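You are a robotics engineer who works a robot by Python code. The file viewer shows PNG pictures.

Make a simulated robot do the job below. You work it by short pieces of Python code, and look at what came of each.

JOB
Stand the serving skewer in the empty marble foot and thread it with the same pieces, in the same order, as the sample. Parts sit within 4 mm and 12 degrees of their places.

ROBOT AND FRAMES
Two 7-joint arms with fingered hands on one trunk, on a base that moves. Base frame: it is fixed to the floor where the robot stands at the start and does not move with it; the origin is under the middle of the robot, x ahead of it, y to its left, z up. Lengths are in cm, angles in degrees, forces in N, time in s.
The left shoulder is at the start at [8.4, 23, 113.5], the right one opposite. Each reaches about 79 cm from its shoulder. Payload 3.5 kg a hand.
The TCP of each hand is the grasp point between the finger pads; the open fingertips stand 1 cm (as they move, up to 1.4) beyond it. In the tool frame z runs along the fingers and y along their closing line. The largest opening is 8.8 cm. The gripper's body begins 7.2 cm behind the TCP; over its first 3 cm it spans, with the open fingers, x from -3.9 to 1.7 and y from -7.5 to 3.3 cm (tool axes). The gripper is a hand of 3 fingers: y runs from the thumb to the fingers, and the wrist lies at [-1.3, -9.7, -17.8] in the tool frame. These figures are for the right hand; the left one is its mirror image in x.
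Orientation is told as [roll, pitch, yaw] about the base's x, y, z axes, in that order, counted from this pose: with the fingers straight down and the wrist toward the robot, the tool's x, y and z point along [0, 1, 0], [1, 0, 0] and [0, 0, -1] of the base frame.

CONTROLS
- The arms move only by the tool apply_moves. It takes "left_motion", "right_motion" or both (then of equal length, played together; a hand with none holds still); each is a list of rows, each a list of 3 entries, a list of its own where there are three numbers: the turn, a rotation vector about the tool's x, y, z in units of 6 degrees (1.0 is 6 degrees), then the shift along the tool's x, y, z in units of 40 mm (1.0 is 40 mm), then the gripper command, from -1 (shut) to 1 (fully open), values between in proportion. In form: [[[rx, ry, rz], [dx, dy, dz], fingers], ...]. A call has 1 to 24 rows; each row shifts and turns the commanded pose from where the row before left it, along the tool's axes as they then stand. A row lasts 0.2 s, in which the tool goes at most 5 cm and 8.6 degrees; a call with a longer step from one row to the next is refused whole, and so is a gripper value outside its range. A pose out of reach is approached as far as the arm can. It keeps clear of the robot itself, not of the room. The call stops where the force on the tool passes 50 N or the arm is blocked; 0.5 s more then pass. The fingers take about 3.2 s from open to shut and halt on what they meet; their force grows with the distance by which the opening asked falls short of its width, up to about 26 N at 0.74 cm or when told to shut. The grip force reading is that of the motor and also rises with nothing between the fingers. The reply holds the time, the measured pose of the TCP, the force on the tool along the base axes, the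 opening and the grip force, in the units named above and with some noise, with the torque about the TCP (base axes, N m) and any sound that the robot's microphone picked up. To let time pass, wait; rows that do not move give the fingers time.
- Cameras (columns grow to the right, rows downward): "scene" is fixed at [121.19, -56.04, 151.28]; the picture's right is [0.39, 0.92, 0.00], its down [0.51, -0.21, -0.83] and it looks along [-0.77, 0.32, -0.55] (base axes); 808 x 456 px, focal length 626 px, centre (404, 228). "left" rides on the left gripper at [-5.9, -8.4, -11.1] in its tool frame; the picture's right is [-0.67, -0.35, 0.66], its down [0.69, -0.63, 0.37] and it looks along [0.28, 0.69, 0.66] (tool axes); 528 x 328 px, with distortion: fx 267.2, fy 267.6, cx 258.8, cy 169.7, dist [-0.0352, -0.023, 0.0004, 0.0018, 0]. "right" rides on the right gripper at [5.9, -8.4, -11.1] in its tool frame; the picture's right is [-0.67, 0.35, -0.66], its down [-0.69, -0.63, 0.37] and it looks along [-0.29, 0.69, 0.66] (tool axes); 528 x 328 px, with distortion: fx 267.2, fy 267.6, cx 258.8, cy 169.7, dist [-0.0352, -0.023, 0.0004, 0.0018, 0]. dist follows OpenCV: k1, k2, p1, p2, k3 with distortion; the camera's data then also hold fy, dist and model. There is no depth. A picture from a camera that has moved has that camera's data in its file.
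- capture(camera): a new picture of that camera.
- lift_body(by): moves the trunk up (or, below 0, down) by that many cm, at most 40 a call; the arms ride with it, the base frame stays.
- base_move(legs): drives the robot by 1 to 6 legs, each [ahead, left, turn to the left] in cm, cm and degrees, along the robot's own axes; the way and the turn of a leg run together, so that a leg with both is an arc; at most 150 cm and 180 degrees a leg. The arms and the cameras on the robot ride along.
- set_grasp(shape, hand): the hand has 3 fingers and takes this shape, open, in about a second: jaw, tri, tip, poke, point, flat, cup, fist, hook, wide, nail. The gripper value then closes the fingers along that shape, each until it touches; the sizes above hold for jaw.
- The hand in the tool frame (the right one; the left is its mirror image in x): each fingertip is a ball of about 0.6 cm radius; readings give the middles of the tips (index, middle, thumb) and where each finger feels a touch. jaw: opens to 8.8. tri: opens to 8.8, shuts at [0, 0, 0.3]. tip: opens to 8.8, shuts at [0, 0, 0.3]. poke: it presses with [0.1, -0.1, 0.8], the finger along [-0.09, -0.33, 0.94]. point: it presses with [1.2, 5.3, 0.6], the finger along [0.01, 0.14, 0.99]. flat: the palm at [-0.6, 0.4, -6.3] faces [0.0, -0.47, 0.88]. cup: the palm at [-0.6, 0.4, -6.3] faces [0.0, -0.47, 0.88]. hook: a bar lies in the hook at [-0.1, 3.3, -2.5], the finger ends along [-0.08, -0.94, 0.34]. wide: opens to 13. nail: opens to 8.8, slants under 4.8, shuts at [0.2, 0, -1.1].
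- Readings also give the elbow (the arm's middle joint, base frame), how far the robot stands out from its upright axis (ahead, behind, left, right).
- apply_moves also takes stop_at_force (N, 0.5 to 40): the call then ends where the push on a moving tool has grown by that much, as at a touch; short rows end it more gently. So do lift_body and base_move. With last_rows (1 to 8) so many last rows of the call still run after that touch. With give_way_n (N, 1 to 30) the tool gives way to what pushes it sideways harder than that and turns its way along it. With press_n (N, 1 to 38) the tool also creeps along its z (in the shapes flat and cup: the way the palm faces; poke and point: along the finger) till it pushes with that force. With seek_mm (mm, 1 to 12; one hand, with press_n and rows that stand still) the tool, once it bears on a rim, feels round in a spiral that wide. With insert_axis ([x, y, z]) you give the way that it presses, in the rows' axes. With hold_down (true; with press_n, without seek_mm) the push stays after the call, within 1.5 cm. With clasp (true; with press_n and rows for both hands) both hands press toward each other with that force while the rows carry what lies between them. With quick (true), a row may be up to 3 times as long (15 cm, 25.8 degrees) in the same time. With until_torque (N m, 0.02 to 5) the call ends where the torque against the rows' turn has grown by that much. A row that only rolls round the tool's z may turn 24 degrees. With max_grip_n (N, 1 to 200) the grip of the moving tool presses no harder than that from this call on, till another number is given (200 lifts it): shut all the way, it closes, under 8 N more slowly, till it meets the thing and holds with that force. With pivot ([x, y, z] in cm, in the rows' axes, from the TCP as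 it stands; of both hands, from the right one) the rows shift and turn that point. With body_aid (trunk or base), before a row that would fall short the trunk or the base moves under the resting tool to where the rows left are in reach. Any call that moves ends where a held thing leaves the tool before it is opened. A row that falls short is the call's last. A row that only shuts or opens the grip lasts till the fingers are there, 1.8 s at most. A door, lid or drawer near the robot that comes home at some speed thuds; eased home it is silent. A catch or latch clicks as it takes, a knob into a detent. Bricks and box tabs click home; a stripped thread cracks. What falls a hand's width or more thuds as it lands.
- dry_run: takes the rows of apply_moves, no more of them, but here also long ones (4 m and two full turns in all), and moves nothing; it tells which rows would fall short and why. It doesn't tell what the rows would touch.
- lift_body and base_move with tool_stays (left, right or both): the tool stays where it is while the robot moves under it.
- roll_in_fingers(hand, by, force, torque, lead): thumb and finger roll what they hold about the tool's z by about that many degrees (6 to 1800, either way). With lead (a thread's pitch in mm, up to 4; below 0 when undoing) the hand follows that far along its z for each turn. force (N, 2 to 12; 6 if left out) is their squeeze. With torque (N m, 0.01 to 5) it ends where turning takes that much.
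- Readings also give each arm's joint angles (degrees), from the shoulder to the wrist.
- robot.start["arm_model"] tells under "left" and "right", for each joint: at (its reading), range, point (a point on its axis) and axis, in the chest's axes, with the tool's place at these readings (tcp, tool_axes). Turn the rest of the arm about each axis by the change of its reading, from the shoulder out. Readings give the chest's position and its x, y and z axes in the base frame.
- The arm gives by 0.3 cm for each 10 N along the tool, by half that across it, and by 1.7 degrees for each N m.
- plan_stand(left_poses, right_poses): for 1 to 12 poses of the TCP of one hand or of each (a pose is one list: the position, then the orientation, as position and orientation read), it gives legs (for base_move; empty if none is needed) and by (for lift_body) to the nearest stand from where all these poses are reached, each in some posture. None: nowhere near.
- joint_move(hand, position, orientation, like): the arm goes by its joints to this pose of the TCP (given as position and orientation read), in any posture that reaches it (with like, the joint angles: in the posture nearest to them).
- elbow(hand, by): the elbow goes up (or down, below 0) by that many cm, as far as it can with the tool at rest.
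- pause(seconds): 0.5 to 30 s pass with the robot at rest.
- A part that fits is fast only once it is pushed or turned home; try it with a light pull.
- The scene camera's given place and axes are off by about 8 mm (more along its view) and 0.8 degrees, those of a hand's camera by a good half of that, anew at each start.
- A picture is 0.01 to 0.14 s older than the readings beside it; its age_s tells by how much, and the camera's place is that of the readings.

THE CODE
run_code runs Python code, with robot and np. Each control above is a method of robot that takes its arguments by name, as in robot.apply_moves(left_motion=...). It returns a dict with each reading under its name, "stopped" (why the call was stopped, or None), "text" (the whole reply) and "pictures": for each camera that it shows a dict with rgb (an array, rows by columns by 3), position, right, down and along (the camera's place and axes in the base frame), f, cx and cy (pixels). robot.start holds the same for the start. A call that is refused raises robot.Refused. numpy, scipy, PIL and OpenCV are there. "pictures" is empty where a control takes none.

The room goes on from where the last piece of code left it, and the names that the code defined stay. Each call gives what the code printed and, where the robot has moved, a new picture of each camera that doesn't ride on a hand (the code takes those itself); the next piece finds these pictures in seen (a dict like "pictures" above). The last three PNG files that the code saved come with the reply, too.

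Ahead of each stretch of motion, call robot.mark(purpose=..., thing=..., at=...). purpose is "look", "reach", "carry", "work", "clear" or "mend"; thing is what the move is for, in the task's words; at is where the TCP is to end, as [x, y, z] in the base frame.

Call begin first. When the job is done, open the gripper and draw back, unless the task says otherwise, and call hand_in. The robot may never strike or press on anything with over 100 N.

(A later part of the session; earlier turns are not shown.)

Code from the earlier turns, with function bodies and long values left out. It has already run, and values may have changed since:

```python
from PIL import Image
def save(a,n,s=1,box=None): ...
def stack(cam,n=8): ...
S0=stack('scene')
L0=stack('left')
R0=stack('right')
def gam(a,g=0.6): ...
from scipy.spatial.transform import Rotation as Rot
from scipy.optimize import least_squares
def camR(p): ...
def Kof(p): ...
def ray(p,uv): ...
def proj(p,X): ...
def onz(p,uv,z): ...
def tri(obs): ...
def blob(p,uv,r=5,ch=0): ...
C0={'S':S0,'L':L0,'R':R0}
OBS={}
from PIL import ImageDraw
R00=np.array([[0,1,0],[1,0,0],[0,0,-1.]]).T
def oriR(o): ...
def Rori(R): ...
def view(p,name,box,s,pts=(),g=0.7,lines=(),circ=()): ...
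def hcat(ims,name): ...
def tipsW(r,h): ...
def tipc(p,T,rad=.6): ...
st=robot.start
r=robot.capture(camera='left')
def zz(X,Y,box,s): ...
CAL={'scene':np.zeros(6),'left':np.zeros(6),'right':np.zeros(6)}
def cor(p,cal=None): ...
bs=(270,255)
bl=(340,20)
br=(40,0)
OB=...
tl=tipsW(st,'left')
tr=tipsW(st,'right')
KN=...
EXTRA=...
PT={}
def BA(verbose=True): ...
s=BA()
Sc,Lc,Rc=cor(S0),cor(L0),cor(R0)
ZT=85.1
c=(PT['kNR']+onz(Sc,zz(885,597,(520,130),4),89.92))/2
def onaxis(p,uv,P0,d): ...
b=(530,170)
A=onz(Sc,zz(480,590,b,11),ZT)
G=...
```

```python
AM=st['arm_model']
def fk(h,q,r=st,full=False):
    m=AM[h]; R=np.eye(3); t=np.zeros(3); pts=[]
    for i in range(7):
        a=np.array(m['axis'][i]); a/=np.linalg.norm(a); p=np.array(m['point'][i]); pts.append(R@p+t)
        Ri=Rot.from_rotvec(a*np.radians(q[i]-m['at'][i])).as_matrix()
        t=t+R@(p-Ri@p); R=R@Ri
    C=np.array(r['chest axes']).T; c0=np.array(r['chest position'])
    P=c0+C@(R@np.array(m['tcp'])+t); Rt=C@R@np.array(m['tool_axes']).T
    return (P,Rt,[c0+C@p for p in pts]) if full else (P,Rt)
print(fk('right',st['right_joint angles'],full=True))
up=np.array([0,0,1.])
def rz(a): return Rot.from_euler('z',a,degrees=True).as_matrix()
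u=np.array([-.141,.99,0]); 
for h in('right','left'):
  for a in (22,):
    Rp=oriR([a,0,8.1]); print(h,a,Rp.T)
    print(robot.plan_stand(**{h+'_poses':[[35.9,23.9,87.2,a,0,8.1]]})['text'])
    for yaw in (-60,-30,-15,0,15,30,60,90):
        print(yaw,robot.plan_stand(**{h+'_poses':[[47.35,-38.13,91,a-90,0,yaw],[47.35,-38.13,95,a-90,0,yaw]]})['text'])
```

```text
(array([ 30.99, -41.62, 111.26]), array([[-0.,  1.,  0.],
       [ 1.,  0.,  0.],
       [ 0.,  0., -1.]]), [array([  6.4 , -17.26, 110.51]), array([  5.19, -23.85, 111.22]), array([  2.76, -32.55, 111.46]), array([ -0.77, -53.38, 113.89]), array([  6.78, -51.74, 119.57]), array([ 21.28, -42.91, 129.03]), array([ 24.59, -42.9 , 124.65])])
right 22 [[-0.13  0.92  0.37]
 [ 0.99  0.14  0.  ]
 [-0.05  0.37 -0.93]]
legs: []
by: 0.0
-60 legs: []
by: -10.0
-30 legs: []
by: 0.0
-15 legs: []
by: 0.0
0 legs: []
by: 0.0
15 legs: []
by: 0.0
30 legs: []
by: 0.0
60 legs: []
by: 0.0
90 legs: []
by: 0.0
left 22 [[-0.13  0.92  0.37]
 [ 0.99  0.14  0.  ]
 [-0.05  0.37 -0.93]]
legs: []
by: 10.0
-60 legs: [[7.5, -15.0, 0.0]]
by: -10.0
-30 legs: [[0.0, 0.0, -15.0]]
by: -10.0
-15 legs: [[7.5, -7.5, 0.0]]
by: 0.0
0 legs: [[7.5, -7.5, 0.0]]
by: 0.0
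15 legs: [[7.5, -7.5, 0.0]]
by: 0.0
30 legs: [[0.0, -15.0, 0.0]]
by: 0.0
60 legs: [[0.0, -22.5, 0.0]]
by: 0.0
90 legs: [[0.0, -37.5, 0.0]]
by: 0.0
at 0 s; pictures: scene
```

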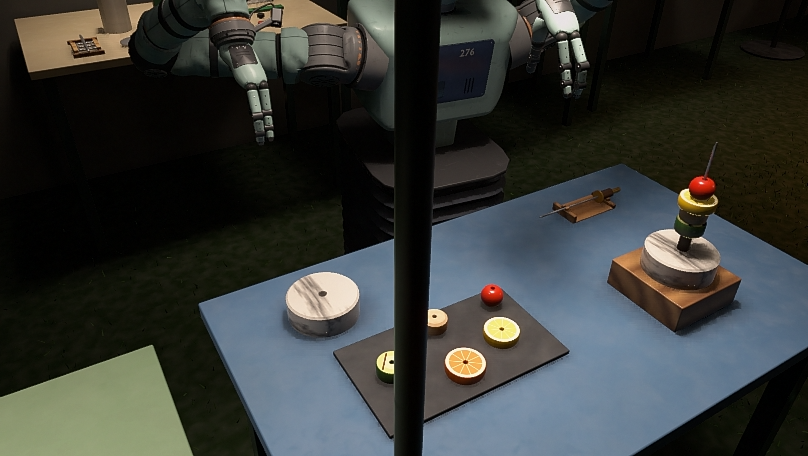

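```python
from scipy.spatial.transform import Slerp
def pose(r,h='right'): return np.array(r[h+'_position'],float),oriR(r[h+'_orientation'])
def torows(p,R,way,g):
    rows=[]
    for i,(p2,R2) in enumerate(way):
        rv=np.degrees(Rot.from_matrix(R.T@R2).as_rotvec())/6; d=R.T@(np.array(p2)-p)/4
        gi=g[i] if hasattr(g,'__len__') else g
        rows.append([rv.tolist(),d.tolist(),float(gi)]); p,R=np.array(p2,float),R2
    return rows
last=st
p0,Rr0=pose(st)
a=22
for yaw in (0,30,50,70):
    way=[([36,-10,104],oriR([12,0,4])),([35.9,22,96],oriR([a,0,8.1])),([35.9,23.9,87.2],oriR([a,0,8.1])),([35.9,23.9,95],oriR([a,0,8.1])),
     ([42,-8,99],oriR([-15,0,yaw/2])),([47.35,-38.13,97],oriR([a-90,0,yaw])),([47.35,-38.13,91],oriR([a-90,0,yaw]))]
    r=robot.dry_run(right_motion=torows(p0,Rr0,way,1)); print(yaw,r['text'])
print(r)
```

```text
0 right hand would fall short: row 1, 2, 3, 4, 5, 6, 7 (row 1: joint 4 at its end (1 is at the shoulder); short by 13.1 cm and 5.0 degrees; another posture of the arm reaches the last pose; with body_aid the robot looks for a place from which the rows are in reach)
right fingertips at the last pose, as now bent (base frame): [[52.1, -37.9, 90.7], [52.2, -38.5, 92.0], [42.2, -38.0, 91.2]]
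30 right hand would fall short: row 1, 2, 3, 4, 5, 6 (row 1: joint 4 at its end (1 is at the shoulder); short by 13.1 cm and 5.0 degrees; another posture of the arm reaches the last pose; with body_aid the robot looks for a place from which the rows are in reach)
right fingertips at the last pose, as now bent (base frame): [[51.5, -35.5, 90.7], [51.9, -35.9, 92.0], [42.9, -40.5, 91.2]]
50 right hand would fall short: row 1, 2, 3, 4, 5, 6 (row 1: joint 4 at its end (1 is at the shoulder); short by 13.1 cm and 5.0 degrees; another posture of the arm reaches the last pose; with body_aid the robot looks for a place from which the rows are in reach)
right fingertips at the last pose, as now bent (base frame): [[50.4, -34.2, 90.7], [50.9, -34.5, 92.0], [44.1, -41.8, 91.2]]
70 right hand would fall short: row 1, 2, 3, 4, 5, 6 (row 1: joint 4 at its end (1 is at the shoulder); short by 13.1 cm and 5.0 degrees; another posture of the arm reaches the last pose; with body_aid the robot looks for a place from which the rows are in reach)
right fingertips at the last pose, as now bent (base frame): [[48.9, -33.3, 90.7], [49.5, -33.4, 92.0], [45.6, -42.7, 91.2]]
{'stopped': None, 'text': 'right hand would fall short: row 1, 2, 3, 4, 5, 6 (row 1: joint 4 at its end (1 is at the shoulder); short by 13.1 cm and 5.0 degrees; another posture of the arm reaches the last pose; with body_aid the robot looks for a place from which the rows are in reach)\nright fingertips at the last pose, as now bent (base frame): [[48.9, -33.3, 90.7], [49.5, -33.4, 92.0], [45.6, -42.7, 91.2]]', 'right hand would fall short': 'row 1, 2, 3, 4, 5, 6 (row 1: joint 4 at its end (1 is at the shoulder); short by 13.1 cm and 5.0 degrees; another posture of the arm reaches the last pose; with body_aid the robot looks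 for a place from which the rows are in reach)', 'right fingertips at the last pose, as now bent (base frame)': [[48.9, -33.3, 90.7], [49.5, -33.4, 92.0], [45.6, -42.7, 91.2]], 'pictures': {}}
at 0 s; pictures: scene
```

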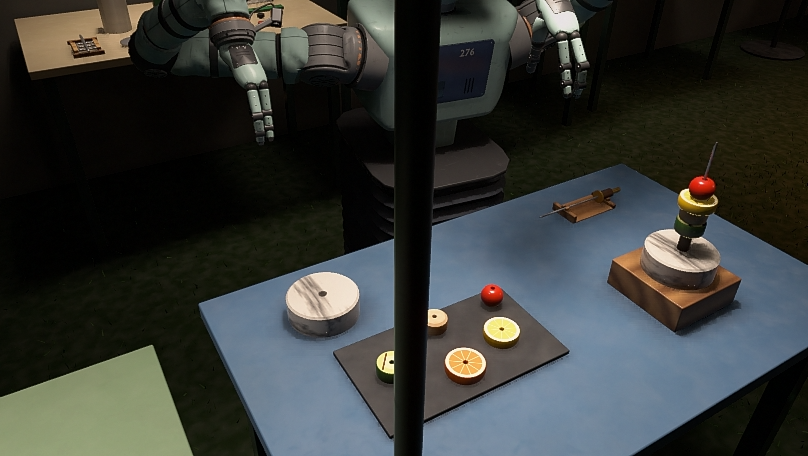

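```python
def ik(h,P,R,q0,r=st,w=0.02,elb=None):
    lo,hi=np.array(AM[h]['range']).T
    def f(q):
        p,Rt,pts=fk(h,q,r,True)
        U,_,Vt=np.linalg.svd(R.T@Rt)
        return np.r_[p-P,np.degrees(Rot.from_matrix(U@Vt).as_rotvec())*.5,w*.1*(q-q0)]
    s=least_squares(f,np.clip(q0,lo+1,hi-1),bounds=(lo,hi),max_nfev=40)
    return s.x,np.linalg.norm(s.fun[:6])
rng=np.random.default_rng(0)
def sols(h,P,o,n=25):
    lo,hi=np.array(AM[h]['range']).T; out=[]
    for i in range(n):
        q,e=ik(h,np.array(P),oriR(o),rng.uniform(lo,hi))
        if e<.3: out.append((q,fk(h,q,full=True)[2]))
    out.sort(key=lambda x:(x[0][5]>0,x[1][3][2]))
    print(h,P,o)
    for q,pts in out: print('   ',q.round(0),'elbow',pts[3].round(0),'wrist',pts[5].round(0))
import time;t=time.time()
sols('right',[35.9,23.9,87.2],[22,0,8.1])
sols('left',[35.9,23.9,87.2],[22,0,8.1])
for yaw in (0,40,80): sols('right',[47.35,-38.13,91],[-68,0,yaw])
print(time.time()-t)
```

```text
right [35.9, 23.9, 87.2] [22, 0, 8.1]
    [  42.  -23.  -49.   95.   25. -113.  100.] elbow [19. -8. 88.] wrist [ 27.  15. 103.]
    [  42.  -23.  -49.   95.   25. -113.  100.] elbow [19. -8. 88.] wrist [ 27.  15. 103.]
    [  42.  -23.  -49.   95.   25. -113.  100.] elbow [20. -8. 88.] wrist [ 27.  15. 103.]
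    [  51.  -17.  -54.   95.   35. -115.  111.] elbow [ 24. -10.  89.] wrist [ 27.  15. 103.]
    [  62.  -10.  -60.   96.   46. -114.  124.] elbow [ 29. -12.  92.] wrist [ 27.  15. 103.]
    [  81.   -1.  -72.   96.   59. -105.  139.] elbow [ 34. -13. 100.] wrist [ 27.  15. 103.]
    [107.   3. -90.  97.  68. -84. 154.] elbow [ 36. -11. 112.] wrist [ 27.  15. 103.]
    [ 137.   -4. -112.   96.   71.  -52.  168.] elbow [ 30.  -5. 124.] wrist [ 27.  15. 103.]
    [ 102.    3.  -87.   97. -164.   88.  -79.] elbow [ 37. -12. 110.] wrist [ 27.  15. 103.]
    [ 102.    3.  -87.   97. -164.   88.  -79.] elbow [ 37. -12. 110.] wrist [ 27.  15. 103.]
    [ 127.   -0. -105.   96. -143.   63.  -51.] elbow [ 33.  -7. 121.] wrist [ 27.  15. 103.]
    [ 130.   -1. -107.   96. -140.   59.  -47.] elbow [ 32.  -6. 122.] wrist [ 27.  15. 103.]
    [ 170.  -23. -131.   95. -141.   15.   21.] elbow [ 15.   3. 127.] wrist [ 27.  15. 103.]
left [35.9, 23.9, 87.2] [22, 0, 8.1]
right [47.35, -38.13, 91] [-68, 0, 0]
    [ 21.   5.   0. 124. -20. -99.  -6.] elbow [ 15. -26.  81.] wrist [ 38. -22.  99.]
    [ 21.  -5.   6. 124. -28. -88. -17.] elbow [ 15. -21.  81.] wrist [ 38. -22.  99.]
    [  21.    8.   -1.  124.  -18. -102.   -3.] elbow [ 15. -27.  82.] wrist [ 38. -22.  99.]
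    [ 22. -10.   9. 124. -32. -82. -23.] elbow [ 15. -18.  82.] wrist [ 38. -22.  99.]
    [  21.   14.   -5.  124.  -12. -108.    5.] elbow [ 16. -30.  82.] wrist [ 38. -22.  99.]
    [  21.   15.   -6.  124.  -10. -110.    6.] elbow [ 16. -31.  82.] wrist [ 38. -22.  99.]
    [  23.   27.  -13.  124.    3. -122.   22.] elbow [ 17. -36.  85.] wrist [ 38. -22.  99.]
    [  26.   35.  -19.  124.   14. -131.   35.] elbow [ 18. -39.  87.] wrist [ 38. -22.  99.]
    [ 110.   63. -129.  125.   80. -130.  120.] elbow [ 32. -41. 120.] wrist [ 38. -22.  99.]
    [ 26. -23.  19. 124. 103.  68. 107.] elbow [ 15. -12.  84.] wrist [ 38. -22.  99.]
    [ 26. -23.  19. 124. 103.  68. 107.] elbow [ 15. -12.  84.] wrist [ 38. -22.  99.]
    [ 26. -23.  19. 124. 103.  68. 107.] elbow [ 15. -12.  84.] wrist [ 38. -22.  99.]
    [ 25.  34. -18. 124.  99. 130. 119.] elbow [ 18. -39.  86.] wrist [ 38. -22.  99.]
    [ 27.  38. -21. 124.  99. 134. 120.] elbow [ 18. -40.  88.] wrist [ 38. -22.  99.]
    [ 72.  71. -82. 126. 129. 152. 161.] elbow [ 28. -47. 109.] wrist [ 38. -22.  99.]
    [  96.   69. -112.  126.  151.  140. -172.] elbow [ 30. -44. 116.] wrist [ 38. -22.  99.]
    [ 103.   67. -120.  126.  158.  135. -164.] elbow [ 31. -43. 118.] wrist [ 38. -22.  99.]
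right [47.35, -38.13, 91] [-68, 0, 40]
    [  9.   3.  20. 137.  29. -74. -58.] elbow [  8. -26.  80.] wrist [ 30. -32.  99.]
    [ 25. -23.  43. 138.  36. -82. -90.] elbow [ 15. -13.  83.] wrist [ 30. -32.  99.]
    [ 25. -23.  43. 138.  36. -82. -90.] elbow [ 15. -13.  83.] wrist [ 30. -32.  99.]
    [  2.  40.   3. 136.  20. -71. -14.] elbow [  6. -44.  87.] wrist [ 30. -32.  99.]
    [  2.  42.   2. 136.  19. -71. -13.] elbow [  6. -44.  88.] wrist [ 30. -32.  99.]
    [ 13.  83. -26. 137.  12. -75.  39.] elbow [ 11. -53. 105.] wrist [ 30. -32.  99.]
    [ 106.  -23.  137.  138.   44. -103. -148.] elbow [ 32.  -5. 107.] wrist [ 30. -32.  99.]
    [ 41.  94. -62. 139.  10. -80.  57.] elbow [ 15. -53. 112.] wrist [ 30. -32.  99.]
    [  76.   96. -102.  139.    7.  -83.   68.] elbow [ 18. -52. 116.] wrist [ 30. -32.  99.]
    [  3.  25.   9. 137. 164.  71. 108.] elbow [  6. -37.  83.] wrist [ 30. -32.  99.]
    [ 10.  79. -22. 137. 150.  75. 172.] elbow [ 11. -53. 104.] wrist [ 30. -32.  99.]
    [  66.   96.  -90.  139.  141.   82. -162.] elbow [ 17. -52. 115.] wrist [ 30. -32.  99.]
    [  79.   95. -106.  139.  140.   83. -158.] elbow [ 18. -52. 116.] wrist [ 30. -32.  99.]
right [47.35, -38.13, 91] [-68, 0, 80]
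    [  15.   11.   44.  123.   99. -101.  -86.] elbow [ 11. -31.  81.] wrist [ 30. -45.  99.]
    [  27.    0.   57.  123.  102. -124.  -82.] elbow [ 17. -25.  82.] wrist [ 30. -45.  99.]
    [-11.  58.  16. 121.  98. -34. -96.] elbow [  2. -50.  96.] wrist [ 30. -45.  99.]
    [ -17.   77.    9.  121.  110.  -11. -110.] elbow [  3. -53. 105.] wrist [ 30. -45.  99.]
    [ 111.   21.  144.  122.   30. -164. -155.] elbow [ 39. -24. 117.] wrist [ 30. -45.  99.]
    [  93.  110. -125.  123.  -87.  -31.  109.] elbow [ 11. -53. 119.] wrist [ 30. -45.  99.]
    [ 48.  -8.  78. 124. 150. 164. -35.] elbow [ 25. -19.  86.] wrist [ 30. -45.  99.]
    [  -5.   43.   23.  122. -112.   53.   59.] elbow [  3. -46.  90.] wrist [ 30. -45.  99.]
    [-12.  60.  16. 121. -98.  31.  67.] elbow [  2. -51.  97.] wrist [ 30. -45.  99.]
    [-16.  73.  11. 121. -84.  16.  68.] elbow [  3. -53. 103.] wrist [ 30. -45.  99.]
    [-19.  85.   6. 121. -13.   4.   9.] elbow [  4. -54. 108.] wrist [ 30. -45.  99.]
    [-19.  85.   6. 121.  -5.   4.   1.] elbow [  4. -54. 108.] wrist [ 30. -45.  99.]
    [-20.  87.   5. 121.  27.   4. -29.] elbow [  5. -54. 109.] wrist [ 30. -45.  99.]
    [ 114.   25.  147.  122.   68.  151. -116.] elbow [ 38. -26. 119.] wrist [ 30. -45.  99.]
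    [ 114.   25.  147.  122.   68.  151. -116.] elbow [ 38. -26. 119.] wrist [ 30. -45.  99.]
    [ 40. 110. -70. 124.  80.  31. -87.] elbow [ 11. -53. 119.] wrist [ 30. -45.  99.]
5.861756324768066
at 0 s; pictures: none, as the robot has not moved
```

```python
def dry(way,r=None,h='right',g=1):
    p,R=pose(r or last,h)
    return robot.dry_run(**{h+'_motion':torows(p,R,[(w[0],oriR(w[1]) if np.ndim(w[1])==1 else w[1]) for w in way],g)})['text']
a=22
W1=[([40,-32,102],[6,0,2]),([44,-16,96],[13,0,5]),([42,4,95],[19,0,7]),([36.3,21.5,94],[a,0,8.1]),([35.9,23.9,87.2],[a,0,8.1]),([35.9,23.9,92],[a,0,8.1])]
print(dry(W1))
for yaw in (-20,-10,0,15):
    W2=[([43,4,96],[0,0,5]),([48,-18,97],[-38,0,yaw/2]),([47.35,-38.13,96],[a-90,0,yaw]),([47.35,-38.13,91],[a-90,0,yaw])]
    print(yaw,dry(W1+W2))
yaw=0
W2=[([43,4,96],[0,0,5]),([48,-18,97],[-38,0,yaw/2]),([47.35,-38.13,96],[a-90,0,yaw]),([47.35,-38.13,91],[a-90,0,yaw])]
for y2 in (-60,-30,0,30):
    W3=[([48,-30,95],[-60,0,0]),([60,-28,100],[-10,0,y2/2]),([63.5,-33,93],[30,0,y2]),([63.5,-33,87],[30,0,y2]),([58,-35,110],[30,0,y2]),([47.35,-38.13,111],[30,0,y2]),([47.35,-38.13,94],[30,0,y2])]
    print(y2,dry(W1+W2+W3))
```

```text
every row is in reach
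right fingertips at the last pose, as now bent (base frame): [[40.5, 25.3, 92.1], [40.8, 24.1, 91.5], [30.8, 23.4, 92.0]]
-20 every row is in reach
right fingertips at the last pose, as now bent (base frame): [[51.8, -39.6, 90.7], [51.7, -40.2, 91.9], [42.5, -36.3, 91.2]]
-10 every row is in reach
right fingertips at the last pose, as now bent (base frame): [[52.1, -38.8, 90.7], [52.1, -39.4, 91.9], [42.3, -37.1, 91.2]]
0 every row is in reach
right fingertips at the last pose, as now bent (base frame): [[52.1, -37.9, 90.7], [52.2, -38.5, 92.0], [42.2, -38.0, 91.2]]
15 every row is in reach
right fingertips at the last pose, as now bent (base frame): [[52.0, -36.6, 90.7], [52.2, -37.2, 91.9], [42.4, -39.3, 91.2]]
-60 every row is in reach
right fingertips at the last pose, as now bent (base frame): [[50.1, -41.9, 94.3], [49.2, -42.6, 93.5], [44.8, -33.6, 94.1]]
-30 every row is in reach
right fingertips at the last pose, as now bent (base frame): [[51.7, -39.9, 94.3], [51.2, -41.0, 93.5], [42.9, -35.4, 94.1]]
0 every row is in reach
right fingertips at the last pose, as now bent (base frame): [[52.1, -37.4, 94.3], [52.2, -38.5, 93.5], [42.2, -37.9, 94.1]]
30 every row is in reach
right fingertips at the last pose, as now bent (base frame): [[51.2, -35.0, 94.3], [51.9, -36.0, 93.5], [42.9, -40.4, 94.1]]
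at 0 s; pictures: scene
```

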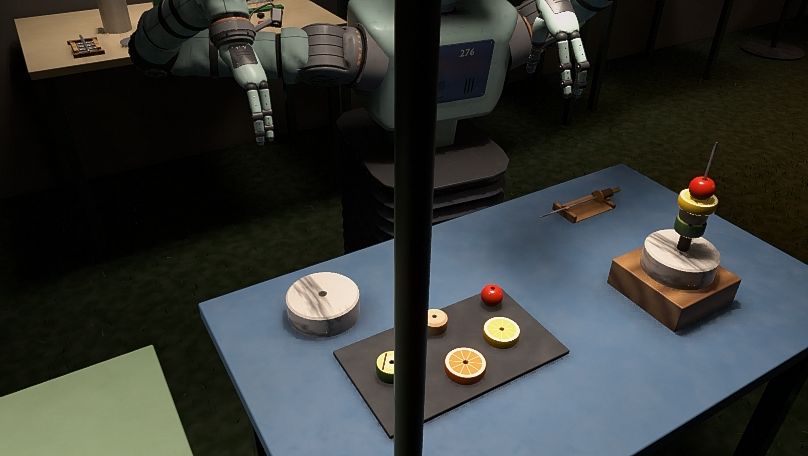

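```python
from scipy.interpolate import CubicSpline, PchipInterpolator
from scipy.spatial.transform import RotationSpline
def gw(w): return float(np.clip(w/4.4-1,-1,1))
def asR(o): return oriR(o) if np.ndim(o)==1 else np.array(o)
def path(p,R,way,v=4.,w=7.,ramp=.22,nmin=1):
    Ps=[np.array(p,float)]+[np.array(x[0],float) for x in way]; Rs=Rot.from_matrix([R]+[asR(x[1]) for x in way])
    d=[max(np.linalg.norm(Ps[i+1]-Ps[i])/v,np.degrees((Rs[i].inv()*Rs[i+1]).magnitude())/w,1e-3) for i in range(len(way))]
    s=np.r_[0,np.cumsum(d)]; fp=PchipInterpolator(s,np.array(Ps))
    rv=(Rs*Rs[0].inv()).as_rotvec(); fr=PchipInterpolator(s,rv)
    ss=np.linspace(0,s[-1],600); pp=fp(ss); rr=Rot.from_rotvec(fr(ss))*Rs[0]
    c=np.maximum(np.linalg.norm(np.diff(pp,axis=0),axis=1)/v,np.degrees((rr[:-1].inv()*rr[1:]).magnitude())/w)+1e-9; c=np.r_[0,np.cumsum(c)]
    n=max(nmin,int(np.ceil(c[-1]/(1-ramp))))
    tt=np.linspace(0,1,1001); vv=np.minimum(1,np.minimum(tt,1-tt)/max(ramp,1e-6)); cs=np.cumsum(vv); cs/=cs[-1]
    si=np.interp(np.interp(np.arange(1,n+1)/n,tt,cs)*c[-1],c,ss)
    return [(fp(x),(Rot.from_rotvec(fr(x))*Rs[0]).as_matrix()) for x in si]
def brief(r,h='right'):
    print('stopped',r['stopped'],'t',r['time_s'])
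    for l in r['text'].split('\n'):
        if not l.startswith(('left_' if h=='right' else 'right_','time_s','stands out','chest axes','trunk travel')): print('  ',l)
CMD=None; G=1.
def go(way,g=None,v=4.,w=7.,ramp=.22,h='right',hold=0,nmin=1,meas=False,**kw):
    global last,CMD,G
    p,R=pose(last,h) if (CMD is None or meas) else CMD
    pts=path(p,R,way,v,w,ramp,nmin); pts+= [pts[-1]]*hold
    if g is None: gs=[G]*len(pts)
    elif callable(g): gs=[g((i+1)/len(pts)) for i in range(len(pts))]
    else: gs=[g]*len(pts)
    rows=torows(p,R,pts,gs); print(len(rows),'rows')
    k=int(np.ceil(len(rows)/24)); m=int(np.ceil(len(rows)/k))
    for i in range(0,len(rows),m):
        last=robot.apply_moves(**{h+'_motion':rows[i:i+m]},**kw)
        if last['stopped']: break
    G=gs[-1]; CMD=None if last['stopped'] else pts[-1]
    brief(last,h); return last
def shot(cam='right',n=6):
    p=stack(cam,n); p['cam']=cam; p['rd']=last; return p
Rp=oriR([22,0,8.1]); pre=np.array([35.9,23.9,87.2])-Rp[:,2]*6
way=[([40,-32,102.5],[6,0,2]),([44,-16,97],[13,0,5]),([42,4,96],[19,0,7]),(pre,Rp)]
pts=path(*pose(last),way,v=4.2); print(len(pts),pre); print(dry(pts))
robot.mark(purpose='reach',thing='serving skewer',at=pre.tolist())
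go(way,g=gw(4.4),v=4.2)
R1=shot(); S1=shot('scene'); L1=shot('left')
view(R1,'a.png',(0,0,528,328),2.4); view(L1,'b.png',(0,0,528,328),2)
```

```text
23 [36.22 21.67 92.76]
every row is in reach
right fingertips at the last pose, as now bent (base frame): [[40.9, 23.1, 92.9], [41.1, 21.9, 92.3], [31.1, 21.2, 92.8]]
23 rows
stopped None t 6.4
   right_position: [36.1, 21.96, 92.99]
   right_orientation: [22.1, 0.0, 8.0]
   right_ft_force: [0.2, 0.4, -0.6]
   right_ft_torque: [-0.01, 0.0, -0.06]
   right_grip_width: 4.36
   right_finger_force: 0.1
   right_shape: jaw
   right_fingertips: [[0.52, 2.73, 0.27], [-0.82, 2.84, 0.23], [0.03, -2.87, 0.32]]
   right_joint angles: [87.2, 2.9, -67.0, 103.9, 71.0, -113.6, 145.2]
   right_elbow: [36.19, -14.05, 103.6]
   right joints allow a turn about the tool's z of: [20.0, -80.0]
   robot x, y, heading: [0.18, 0.23, -0.1]
   chest position: [2.99, 0.03, 111.24]
at 6 s; pictures: scene, a.png, b.png
```

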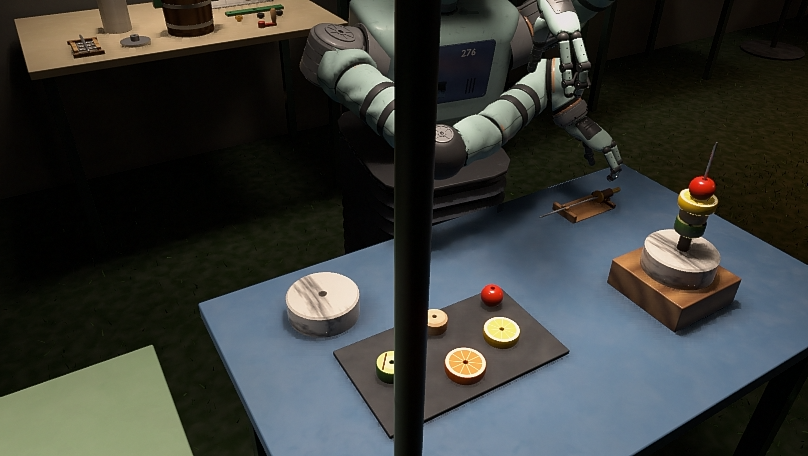

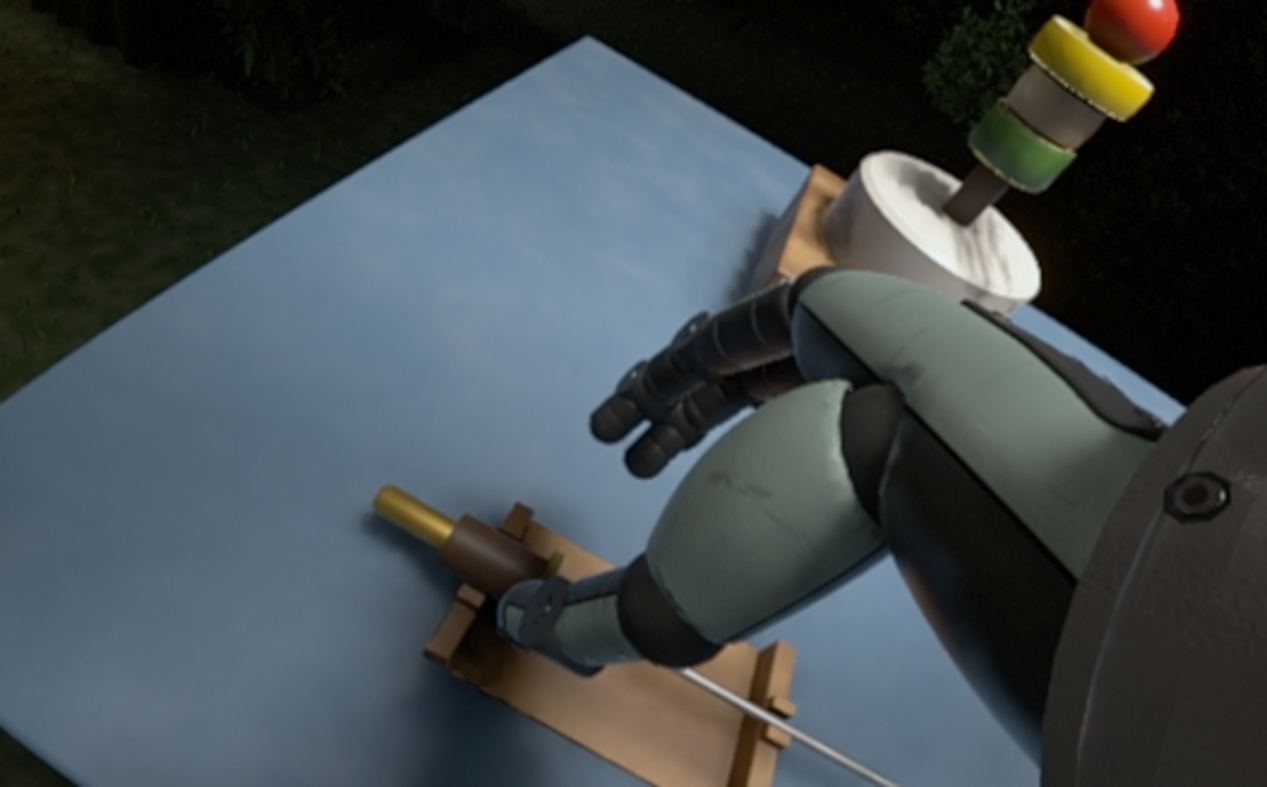

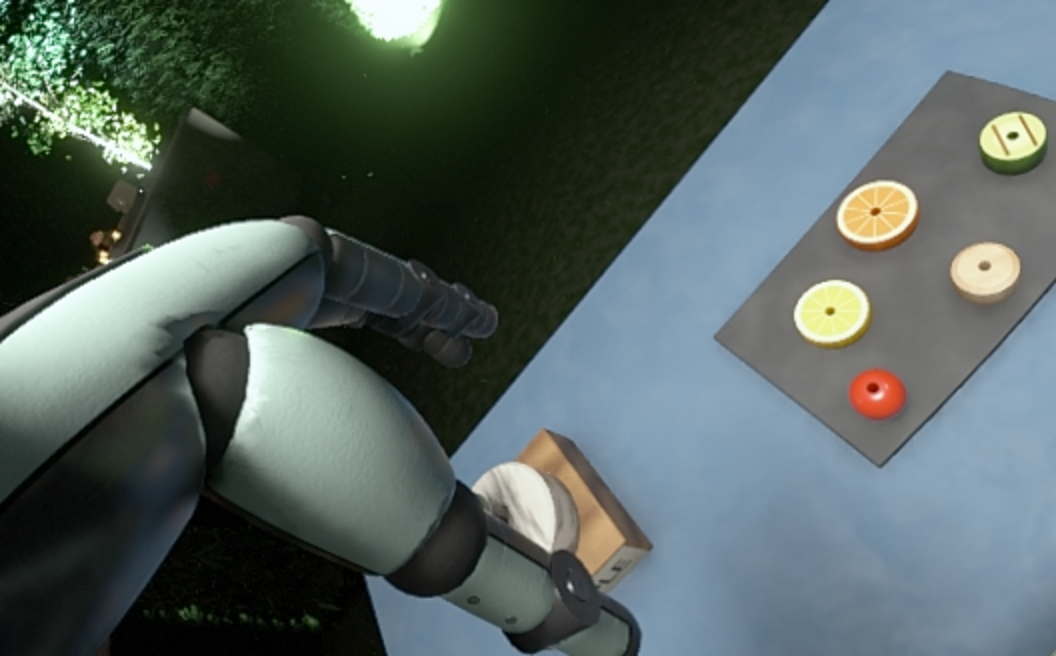

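```python
view(R1,'a.png',(145,190,255,300),10,g=.55)
view(R1,'b.png',(270,255,390,328),10,g=.6)
R1c=cor(R1)
view(R1,'c.png',(190,0,500,290),4,g=.55,circ=tipc(R1c,tipsW(last,'right')),pts=[proj(R1c,np.array([63.66,15.93,z])) for z in (93.9,97.6,106.6)]+[proj(R1c,np.array([69.55,23.74,89.92]))])
print(R1['position'], pose(last)[0]+pose(last)[1]@np.array([5.9,-8.4,-11.1]))
print([robot.capture(camera='right')['pictures']['right']['position'] for i in range(4)])
print(R0['position'], pose(st)[0]+pose(st)[1]@np.array([5.9,-8.4,-11.1]))
print(L1['position'],L0['position'],last['left_position'])
```

```text
[ 27.62  22.01 105.47] [ 27.6   22.07 105.49]
[array([ 27.62,  22.01, 105.47]), array([ 27.62,  22.01, 105.47]), array([ 27.62,  22.01, 105.47]), array([ 27.62,  22.01, 105.47])]
[ 22.78 -35.94 122.26] [ 22.98 -36.07 122.1 ]
[ 41.27  -9.31 130.32] [ 41.28  -9.34 130.3 ] [49.75, -3.36, 119.26]
at 6 s; pictures: a.png, b.png, c.png
```

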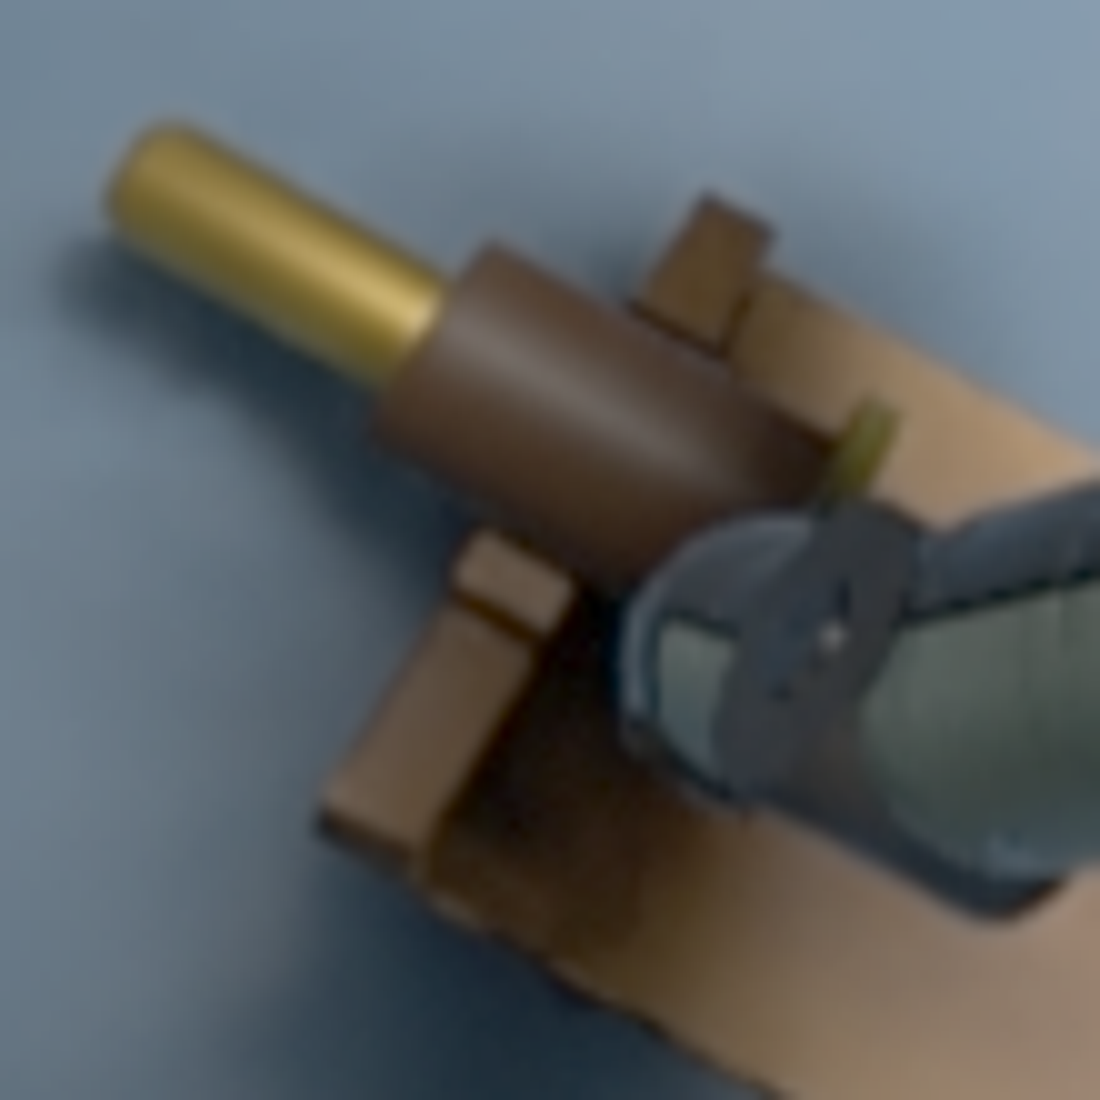

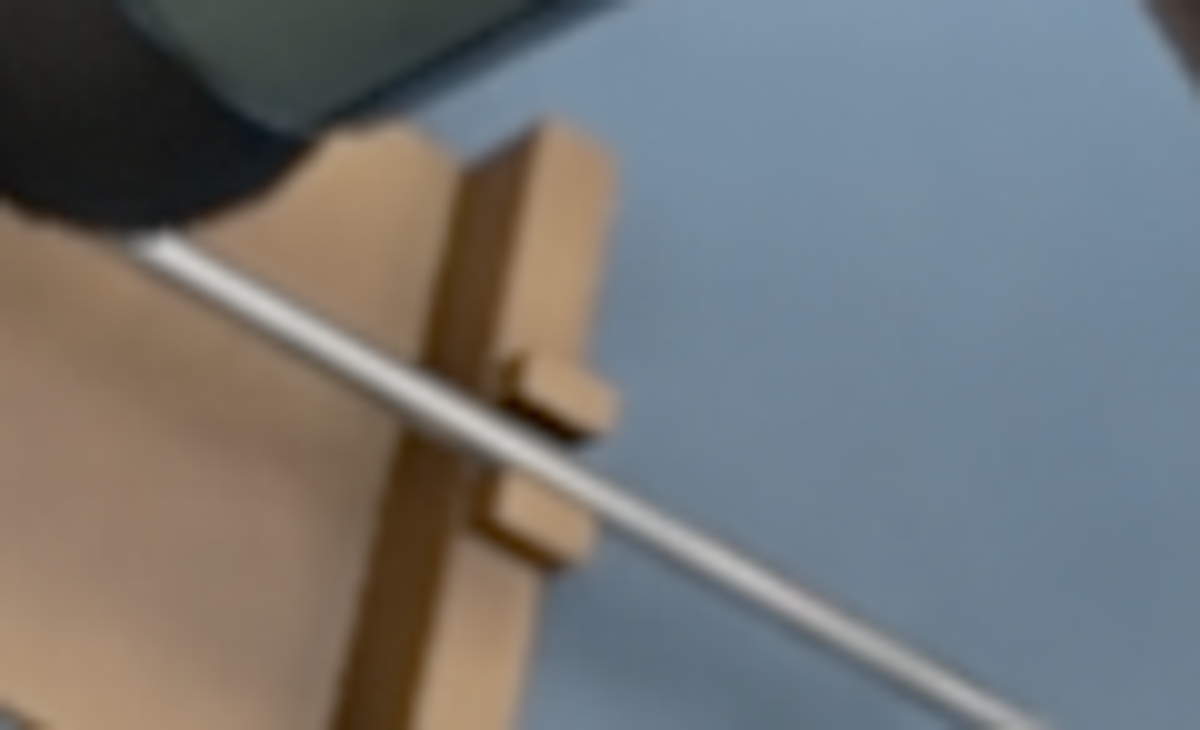

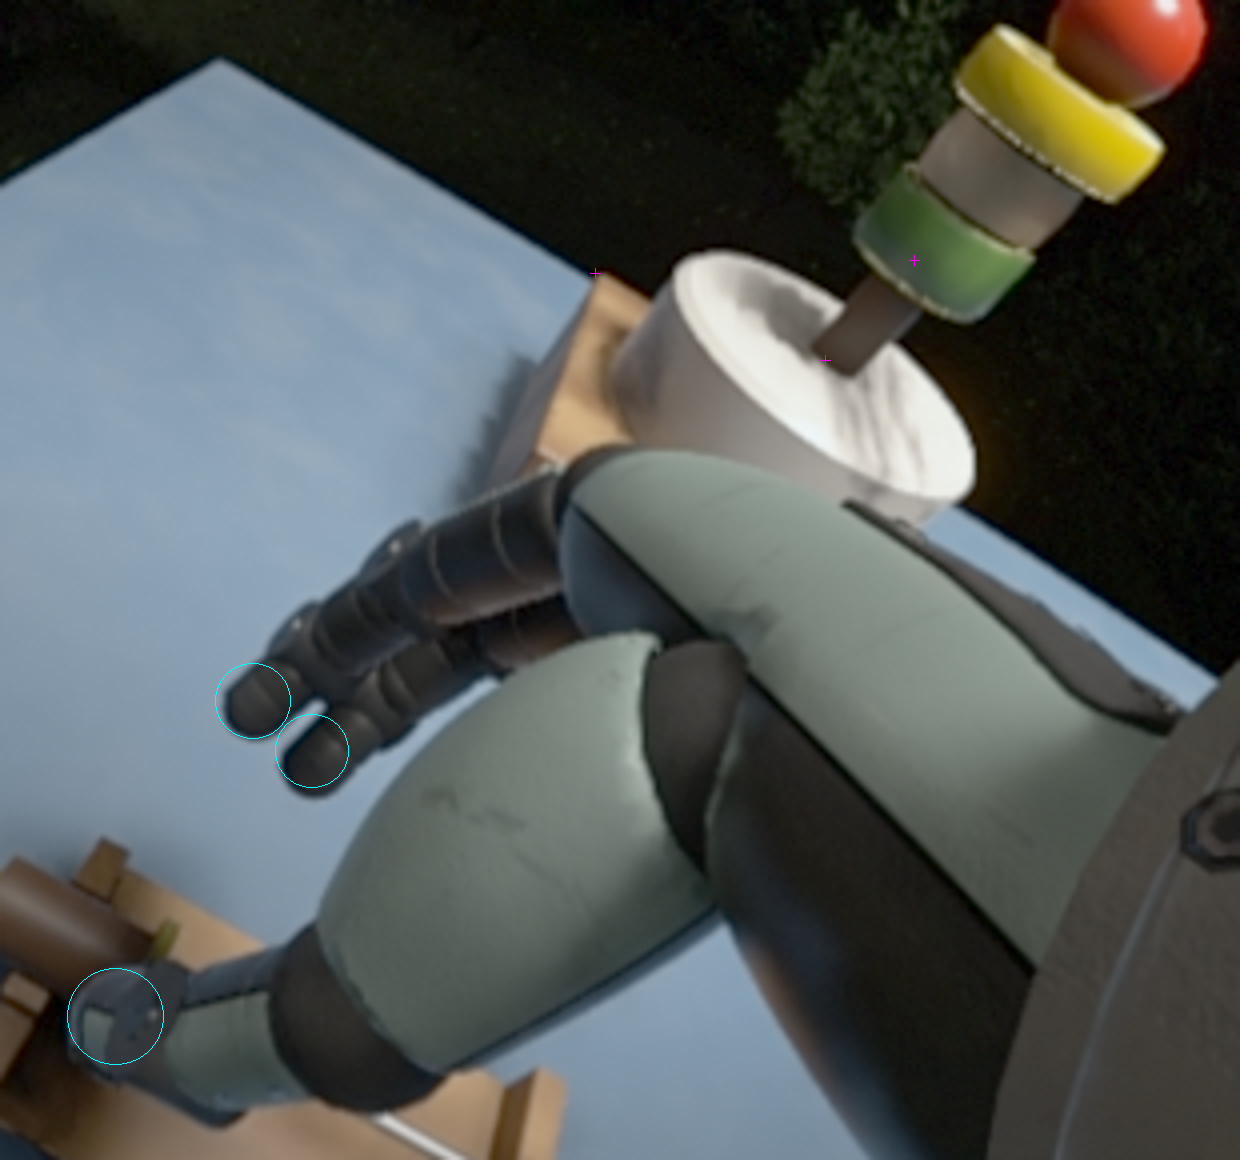

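```python
def cor(p,cal=None,dp=None):
    d=(cal or CAL)[p['cam']]+(p.get('dp',0) if dp is None else dp); R=camR(p); U,_,Vt=np.linalg.svd(R); R=U@Vt; q=dict(p)
    q['position']=p['position']+R@d[:3]; R2=R@Rot.from_rotvec(np.radians(d[3:])).as_matrix()
    q['right'],q['down'],q['along']=R2.T; return q
def toolcam(h):
    s=1 if h=='right' else -1
    ps=[p for p in ALLP if p['cam']==h]
    Rm=Rot.from_matrix([pose(p['rd'],h)[1].T@camR(p) for p in ps]).mean().as_matrix()
    q={k:ps[0][k] for k in('f','fy','cx','cy','dist','cam')}; q['position']=np.array([5.9*s,-8.4,-11.1]); q['right'],q['down'],q['along']=Rm.T; return q
L0['rd']=st;R0['rd']=st;S0['rd']=st
ALLP=[L0,R0,L1,R1]; TC={h:toolcam(h) for h in('left','right')}
def fixpos(p):
    if 'pos0' not in p:
        p['pos0']=p['position']; P_,R_=pose(p['rd'],p['cam']); p['position']=(p['pos0']+P_+R_@TC[p['cam']]['position'])/2
for p in ALLP: fixpos(p)
def BA(show=None):
    names=sorted({o[1] for o in OB})
    for n in names:
        if n not in PT: PT[n]=tri([(cor(o[0]),o[2]) for o in OB if o[1]==n])[0]
    cams=list(CAL); pics=list({id(o[0]):o[0] for o in OB if o[0]['cam']!='scene'}.values()); k=18+3*len(names)
    sig={'scene':np.array([.6,.6,1.2,.6,.6,.6]),'left':np.array([.35,.35,.6,.35,.35,.35])}; sig['right']=sig['left']
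    def un(x): return {c:x[6*i:6*i+6] for i,c in enumerate(cams)},{n:x[18+3*i:21+3*i] for i,n in enumerate(names)},{id(p):x[k+6*i:k+6*i+6] for i,p in enumerate(pics)}
    def f(x):
        cal,X,D=un(x); res=[]; cache={}
        def cc(p):
            if id(p) not in cache: cache[id(p)]=cor(p,cal,D.get(id(p),0))
            return cache[id(p)]
        for p,n,uv,s in OB: res+=list((proj(cc(p),X[n])-uv)/s)
        for p,Y,uv,s in KN: res+=list((proj(cc(p),Y)-uv)/s)
        for c in cams: res+=list(cal[c]/sig[c])
        for d in D.values(): res+=list(d/.08)
        for e in EXTRA: res+=list(e(X))
        return np.array(res)
    x0=np.r_[np.concatenate([CAL[c] for c in cams]),np.concatenate([PT[n] for n in names]),np.concatenate([p.get('dp',np.zeros(6)) for p in pics])]
    s=least_squares(f,x0); cal,X,D=un(s.x); CAL.update(cal); PT.update(X)
    for p in pics: p['dp']=D[id(p)]
    sd=np.sqrt(np.diag(np.linalg.inv(s.jac.T@s.jac))); sc,sx,_=un(sd)
    print('cost',round(s.cost,1),len(s.fun)-len(x0))
    for c in cams: print(c,CAL[c],sc[c])
    for n in (show or names): print(n,PT[n],sx[n])
    for i,o in enumerate(OB+KN):
        if np.abs(s.fun[2*i:2*i+2]).max()>2: print('  res',o[0]['cam'],o[1],s.fun[2*i:2*i+2]*o[3])
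    print([p['dp'] for p in pics][-3:])
ft=lambda r,h,i:np.array(r[h+'_fingertips'][i])
KN[:4]=[(TC['left'],ft(st,'left',0),(241,159.5),1.5),(TC['left'],ft(st,'left',1),(227,175),1.5),(TC['right'],ft(st,'right',0),(266,155.8),1.5),(TC['right'],ft(st,'right',1),(278.8,169.5),1.5)]
KN+=[(TC['right'],ft(last,'right',0),zz(259,703,(190,0),4),1.2),(TC['right'],ft(last,'right',1),zz(317,758,(190,0),4),1.2)]
b1=(145,190);b2=(270,255)
OB+=[(R1,'kFL',zz(602,272,(190,0),4),.6),(S0,'kFL',zz(885,597,(520,130),4),.6),
(R1,'w2a',zz(708,192,b1,10),.5),(S0,'w2a',zz(860,712,(580,175),24),.7),
(R1,'w2b',zz(776,232,b1,10),.5),(S0,'w2b',zz(790,742,(580,175),24),.7),
(R1,'w1a',zz(543,120,b2,10),.5),(S0,'w1a',zz(520,508,(530,170),11),.7),
(R1,'w1b',zz(618,157,b2,10),.5),(S0,'w1b',zz(490,522,(530,170),11),.7),
(R1,'pin',zz(138,163,b1,10),.7),(S0,'pin',zz(935,335,(580,175),24),.7),
(R1,'hend',zz(432,335,b1,10),.7),(S0,'hend',zz(735,400,(580,175),24),.7),
(R1,'stom',zz(1128,32,(190,0),4),.8),(S0,'stom',zz(497,462,(640,130),8),.5),
(R1,'sbase',zz(833,360,(190,0),4),.8),(S0,'sbase',zz(345,942,(640,130),8),.6)]
for k in ('zuc','mush','ora','lem','tom'):
    OB.append((L1,k,blob(L1,OBS[k]['L']+[1,-1],3 if k=='tom' else 4.5),.3))
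EXTRA.append(lambda X:[(X['kFL'][2]-X['kNR'][2])/.03,(X['pin'][2]-X['hend'][2])/.03,(X['w2a'][2]-X['w2b'][2])/.02,(X['w1a'][2]-X['w1b'][2])/.02]+list((X['stom']-X['sbase'])[:2]/.1))
BA()
R1c=cor(R1);Sc=cor(S0)
za=PT['hend'][2]
ra=onz(R1c,zz(150,243,b2,10),za); rb=onz(R1c,zz(1010,722,b2,10),za); H=PT['hend']
u=(PT['pin']-rb);u[2]=0;u/=np.linalg.norm(u); vv=np.cross(u,up); print(u,np.degrees(np.arctan2(-u[0],u[1])))
loc=lambda X:np.array([(X-H)@u,(X-H)@vv,(X-H)[2]])
print(loc(ra),loc(rb),loc(PT['pin']))
zw=PT['w2a'][2]
for q in [(708,192),(776,232),(322,803),(420,855),(450,600),(537,648)]: print('wall',loc(onz(R1c,zz(*q,b1,10),zw)))
for dz in(.3,.4):
  for q in [(455,580),(540,630),(490,530),(575,578)]: print('stop',loc(onz(R1c,zz(*q,b1,10),zw+dz)))
for q in [(495,240),(368,432),(835,440),(190,120),(105,215),(445,280),(378,388),(865,398),(903,415)]:
    X,e=onaxis(R1c,zz(*q,b1,10),H,u); print(q,loc(X),round(e,2))
```

```text
cost 16.5 77
scene [-0.1  -0.32  0.96 -0.33  0.3  -0.53] [0.28 0.39 0.27 0.25 0.15 0.14]
left [ 0.33  0.03  0.61 -0.13  0.17 -0.2 ] [0.11 0.1  0.18 0.22 0.23 0.17]
right [ 0.19  0.25 -0.58 -0.62  0.42 -0.38] [0.08 0.08 0.16 0.2  0.21 0.15]
bFL [69.19 -7.67 85.67] [0.17 0.14 0.16]
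bFR [ 73.28 -37.24  85.65] [0.19 0.13 0.16]
bNL [52.47 -9.93 85.66] [0.15 0.12 0.16]
bNR [ 56.36 -39.41  85.66] [0.18 0.12 0.16]
foot [ 47.3  -38.14  89.07] [0.14 0.1  0.14]
hend [36.08 25.07 87.21] [0.16 0.11 0.23]
kFL [69.6  23.65 90.01] [0.2  0.15 0.16]
kFR [71.56  9.84 89.99] [0.18 0.16 0.16]
kNR [57.76  8.04 90.  ] [0.16 0.14 0.16]
kNRb [57.76  8.04 85.39] [0.16 0.14 0.23]
lem [ 62.97 -15.49  87.37] [0.14 0.1  0.15]
mush [ 57.61 -23.98  88.26] [0.14 0.09 0.14]
ora [ 66.87 -23.52  87.37] [0.15 0.1  0.15]
pin [35.73 27.56 87.21] [0.16 0.13 0.23]
sbase [63.68 15.87 94.16] [0.19 0.14 0.15]
stom [ 63.7   15.84 105.06] [0.2  0.14 0.14]
tom [ 55.83 -13.17  88.97] [0.14 0.09 0.15]
w1a [40.59 14.04 86.72] [0.16 0.11 0.17]
w1b [40.74 13.31 86.72] [0.16 0.12 0.17]
w2a [39.15 24.34 86.1 ] [0.16 0.11 0.21]
w2b [39.24 23.67 86.1 ] [0.16 0.1  0.21]
zuc [ 63.45 -33.16  87.87] [0.16 0.11 0.15]
[array([ 0.03, -0.02, -0.01, -0.01,  0.02, -0.02]), array([-0.03, -0.  , -0.  , -0.02, -0.01, -0.03]), array([ 0.01, -0.01,  0.02,  0.01,  0.  ,  0.01])]
[-0.14  0.99  0.  ] 7.789218415543165
[-8.41 -0.01  0.  ] [-16.18  -0.01   0.  ] [ 2.52 -0.01 -0.  ]
wall [-1.13  2.95 -1.11]
wall [-1.8   2.94 -1.11]
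wall [-1.12 -2.95 -1.11]
wall [-1.9  -2.92 -1.11]
wall [-1.12 -1.22 -1.11]
wall [-1.86 -1.21 -1.11]
stop [-1.09 -1.2  -0.81]
stop [-1.82 -1.2  -0.81]
stop [-1.11 -0.73 -0.81]
stop [-1.85 -0.72 -0.81]
stop [-1.1  -1.24 -0.71]
stop [-1.82 -1.24 -0.71]
stop [-1.12 -0.78 -0.71]
stop [-1.85 -0.77 -0.71]
(495, 240) [-0.04 -0.    0.  ] 0.81
(368, 432) [ 0.01 -0.    0.  ] 0.83
(835, 440) [-3.01  0.    0.  ] 0.8
(190, 120) [ 2.38 -0.    0.  ] 0.45
(105, 215) [2.51 0.   0.  ] 0.45
(445, 280) [0.12 0.   0.  ] 0.38
(378, 388) [ 0.12 -0.    0.  ] 0.53
(865, 398) [-3.05  0.    0.  ] 1.18
(903, 415) [-3.37  0.    0.  ] 1.21
at 6 s; pictures: none, as the robot has not moved
```

```python
def basis(a):
    a=a/np.linalg.norm(a); e=np.cross(a,[0,0,1.] if abs(a[2])<.9 else [1.,0,0]); e/=np.linalg.norm(e); return e,np.cross(a,e)
def circ3(c,a,r,n=40):
    e,f=basis(a); t=np.linspace(0,2*np.pi,n); return c+r*(np.outer(np.cos(t),e)+np.outer(np.sin(t),f))
def cyl(p,A,B,r,caps=True):
    a=(B-A)/np.linalg.norm(B-A); n=np.cross(a,A-p['position']); n/=np.linalg.norm(n)
    L=[proj(p,np.linspace(A,B,8)+s*r*n) for s in(1,-1)]
    if caps: L+=[proj(p,circ3(A,a,r)),proj(p,circ3(B,a,r))]
    return L
def skew(p,H,u): return cyl(p,H,H+2.55*u,.45)+cyl(p,H,H-3*u,.8)+cyl(p,H-3*u,H-3.3*u,1.2)+cyl(p,H-3.3*u,H-18.4*u,.2,False)
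def ridge(p,A,B,n=12,hw=3.,ch=None,sign=1):
    from scipy.ndimage import map_coordinates
    im=p['rgb'].mean(2) if ch is None else p['rgb']@np.array(ch); A=np.array(A,float);B=np.array(B,float); d=(B-A)/np.linalg.norm(B-A); nn=np.array([-d[1],d[0]]); out=[]
    s=np.linspace(-hw,hw,41)
    for t in np.linspace(0,1,n):
        c=A+(B-A)*t; q=c+np.outer(s,nn); v=map_coordinates(im,[q[:,1],q[:,0]],order=1); bg=np.interp(s,[-hw,hw],[v[:4].mean(),v[-4:].mean()])
        w=np.abs(v-bg) if sign==0 else np.clip(sign*(v-bg),0,None); out.append(c+nn*(w*s).sum()/w.sum())
    return np.array(out)
ims=[];ims2=[]
for z in (86.92,87.2):
    Hz=onz(R1c,proj(R1c,H),z); print(Hz)
    ims.append(view(S1,None,(535,180,630,228),12,g=.55,lines=skew(Sc,Hz,u)))
o=Image.new('RGB',(ims[0].width,ims[0].height*2));o.paste(ims[0],(0,0));o.paste(ims[1],(0,ims[0].height));o.save('a.png')
z1=PT['w1a'][2]
for q in [(543,120),(618,157),(460,530),(545,572)]: print('wall1',loc(onz(R1c,zz(*q,b2,10),z1)))
for q in [(527,352),(620,397),(515,395),(607,437),(492,515),(582,563)]: print('stop1',loc(onz(R1c,zz(*q,b2,10),z1+.4)))
view(R1,'b.png',(145,190,390,328),5,g=.55,lines=skew(R1c,H,u))
view(S1,'c.png',(570,130,650,215),12,g=.55,circ=tipc(Sc,tipsW(last,'right')))
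```

```text
[36.22 25.12 86.92]
[36.09 25.07 87.2 ]
wall1 [-11.54   2.97  -0.49]
wall1 [-12.28   3.02  -0.49]
wall1 [-11.59  -0.57  -0.49]
wall1 [-12.34  -0.53  -0.49]
stop1 [-11.62   0.8   -0.09]
stop1 [-12.47   0.85  -0.09]
stop1 [-11.6    0.42  -0.09]
stop1 [-12.42   0.5   -0.09]
stop1 [-11.61  -0.53  -0.09]
stop1 [-12.41  -0.51  -0.09]
at 6 s; pictures: a.png, b.png, c.png
```

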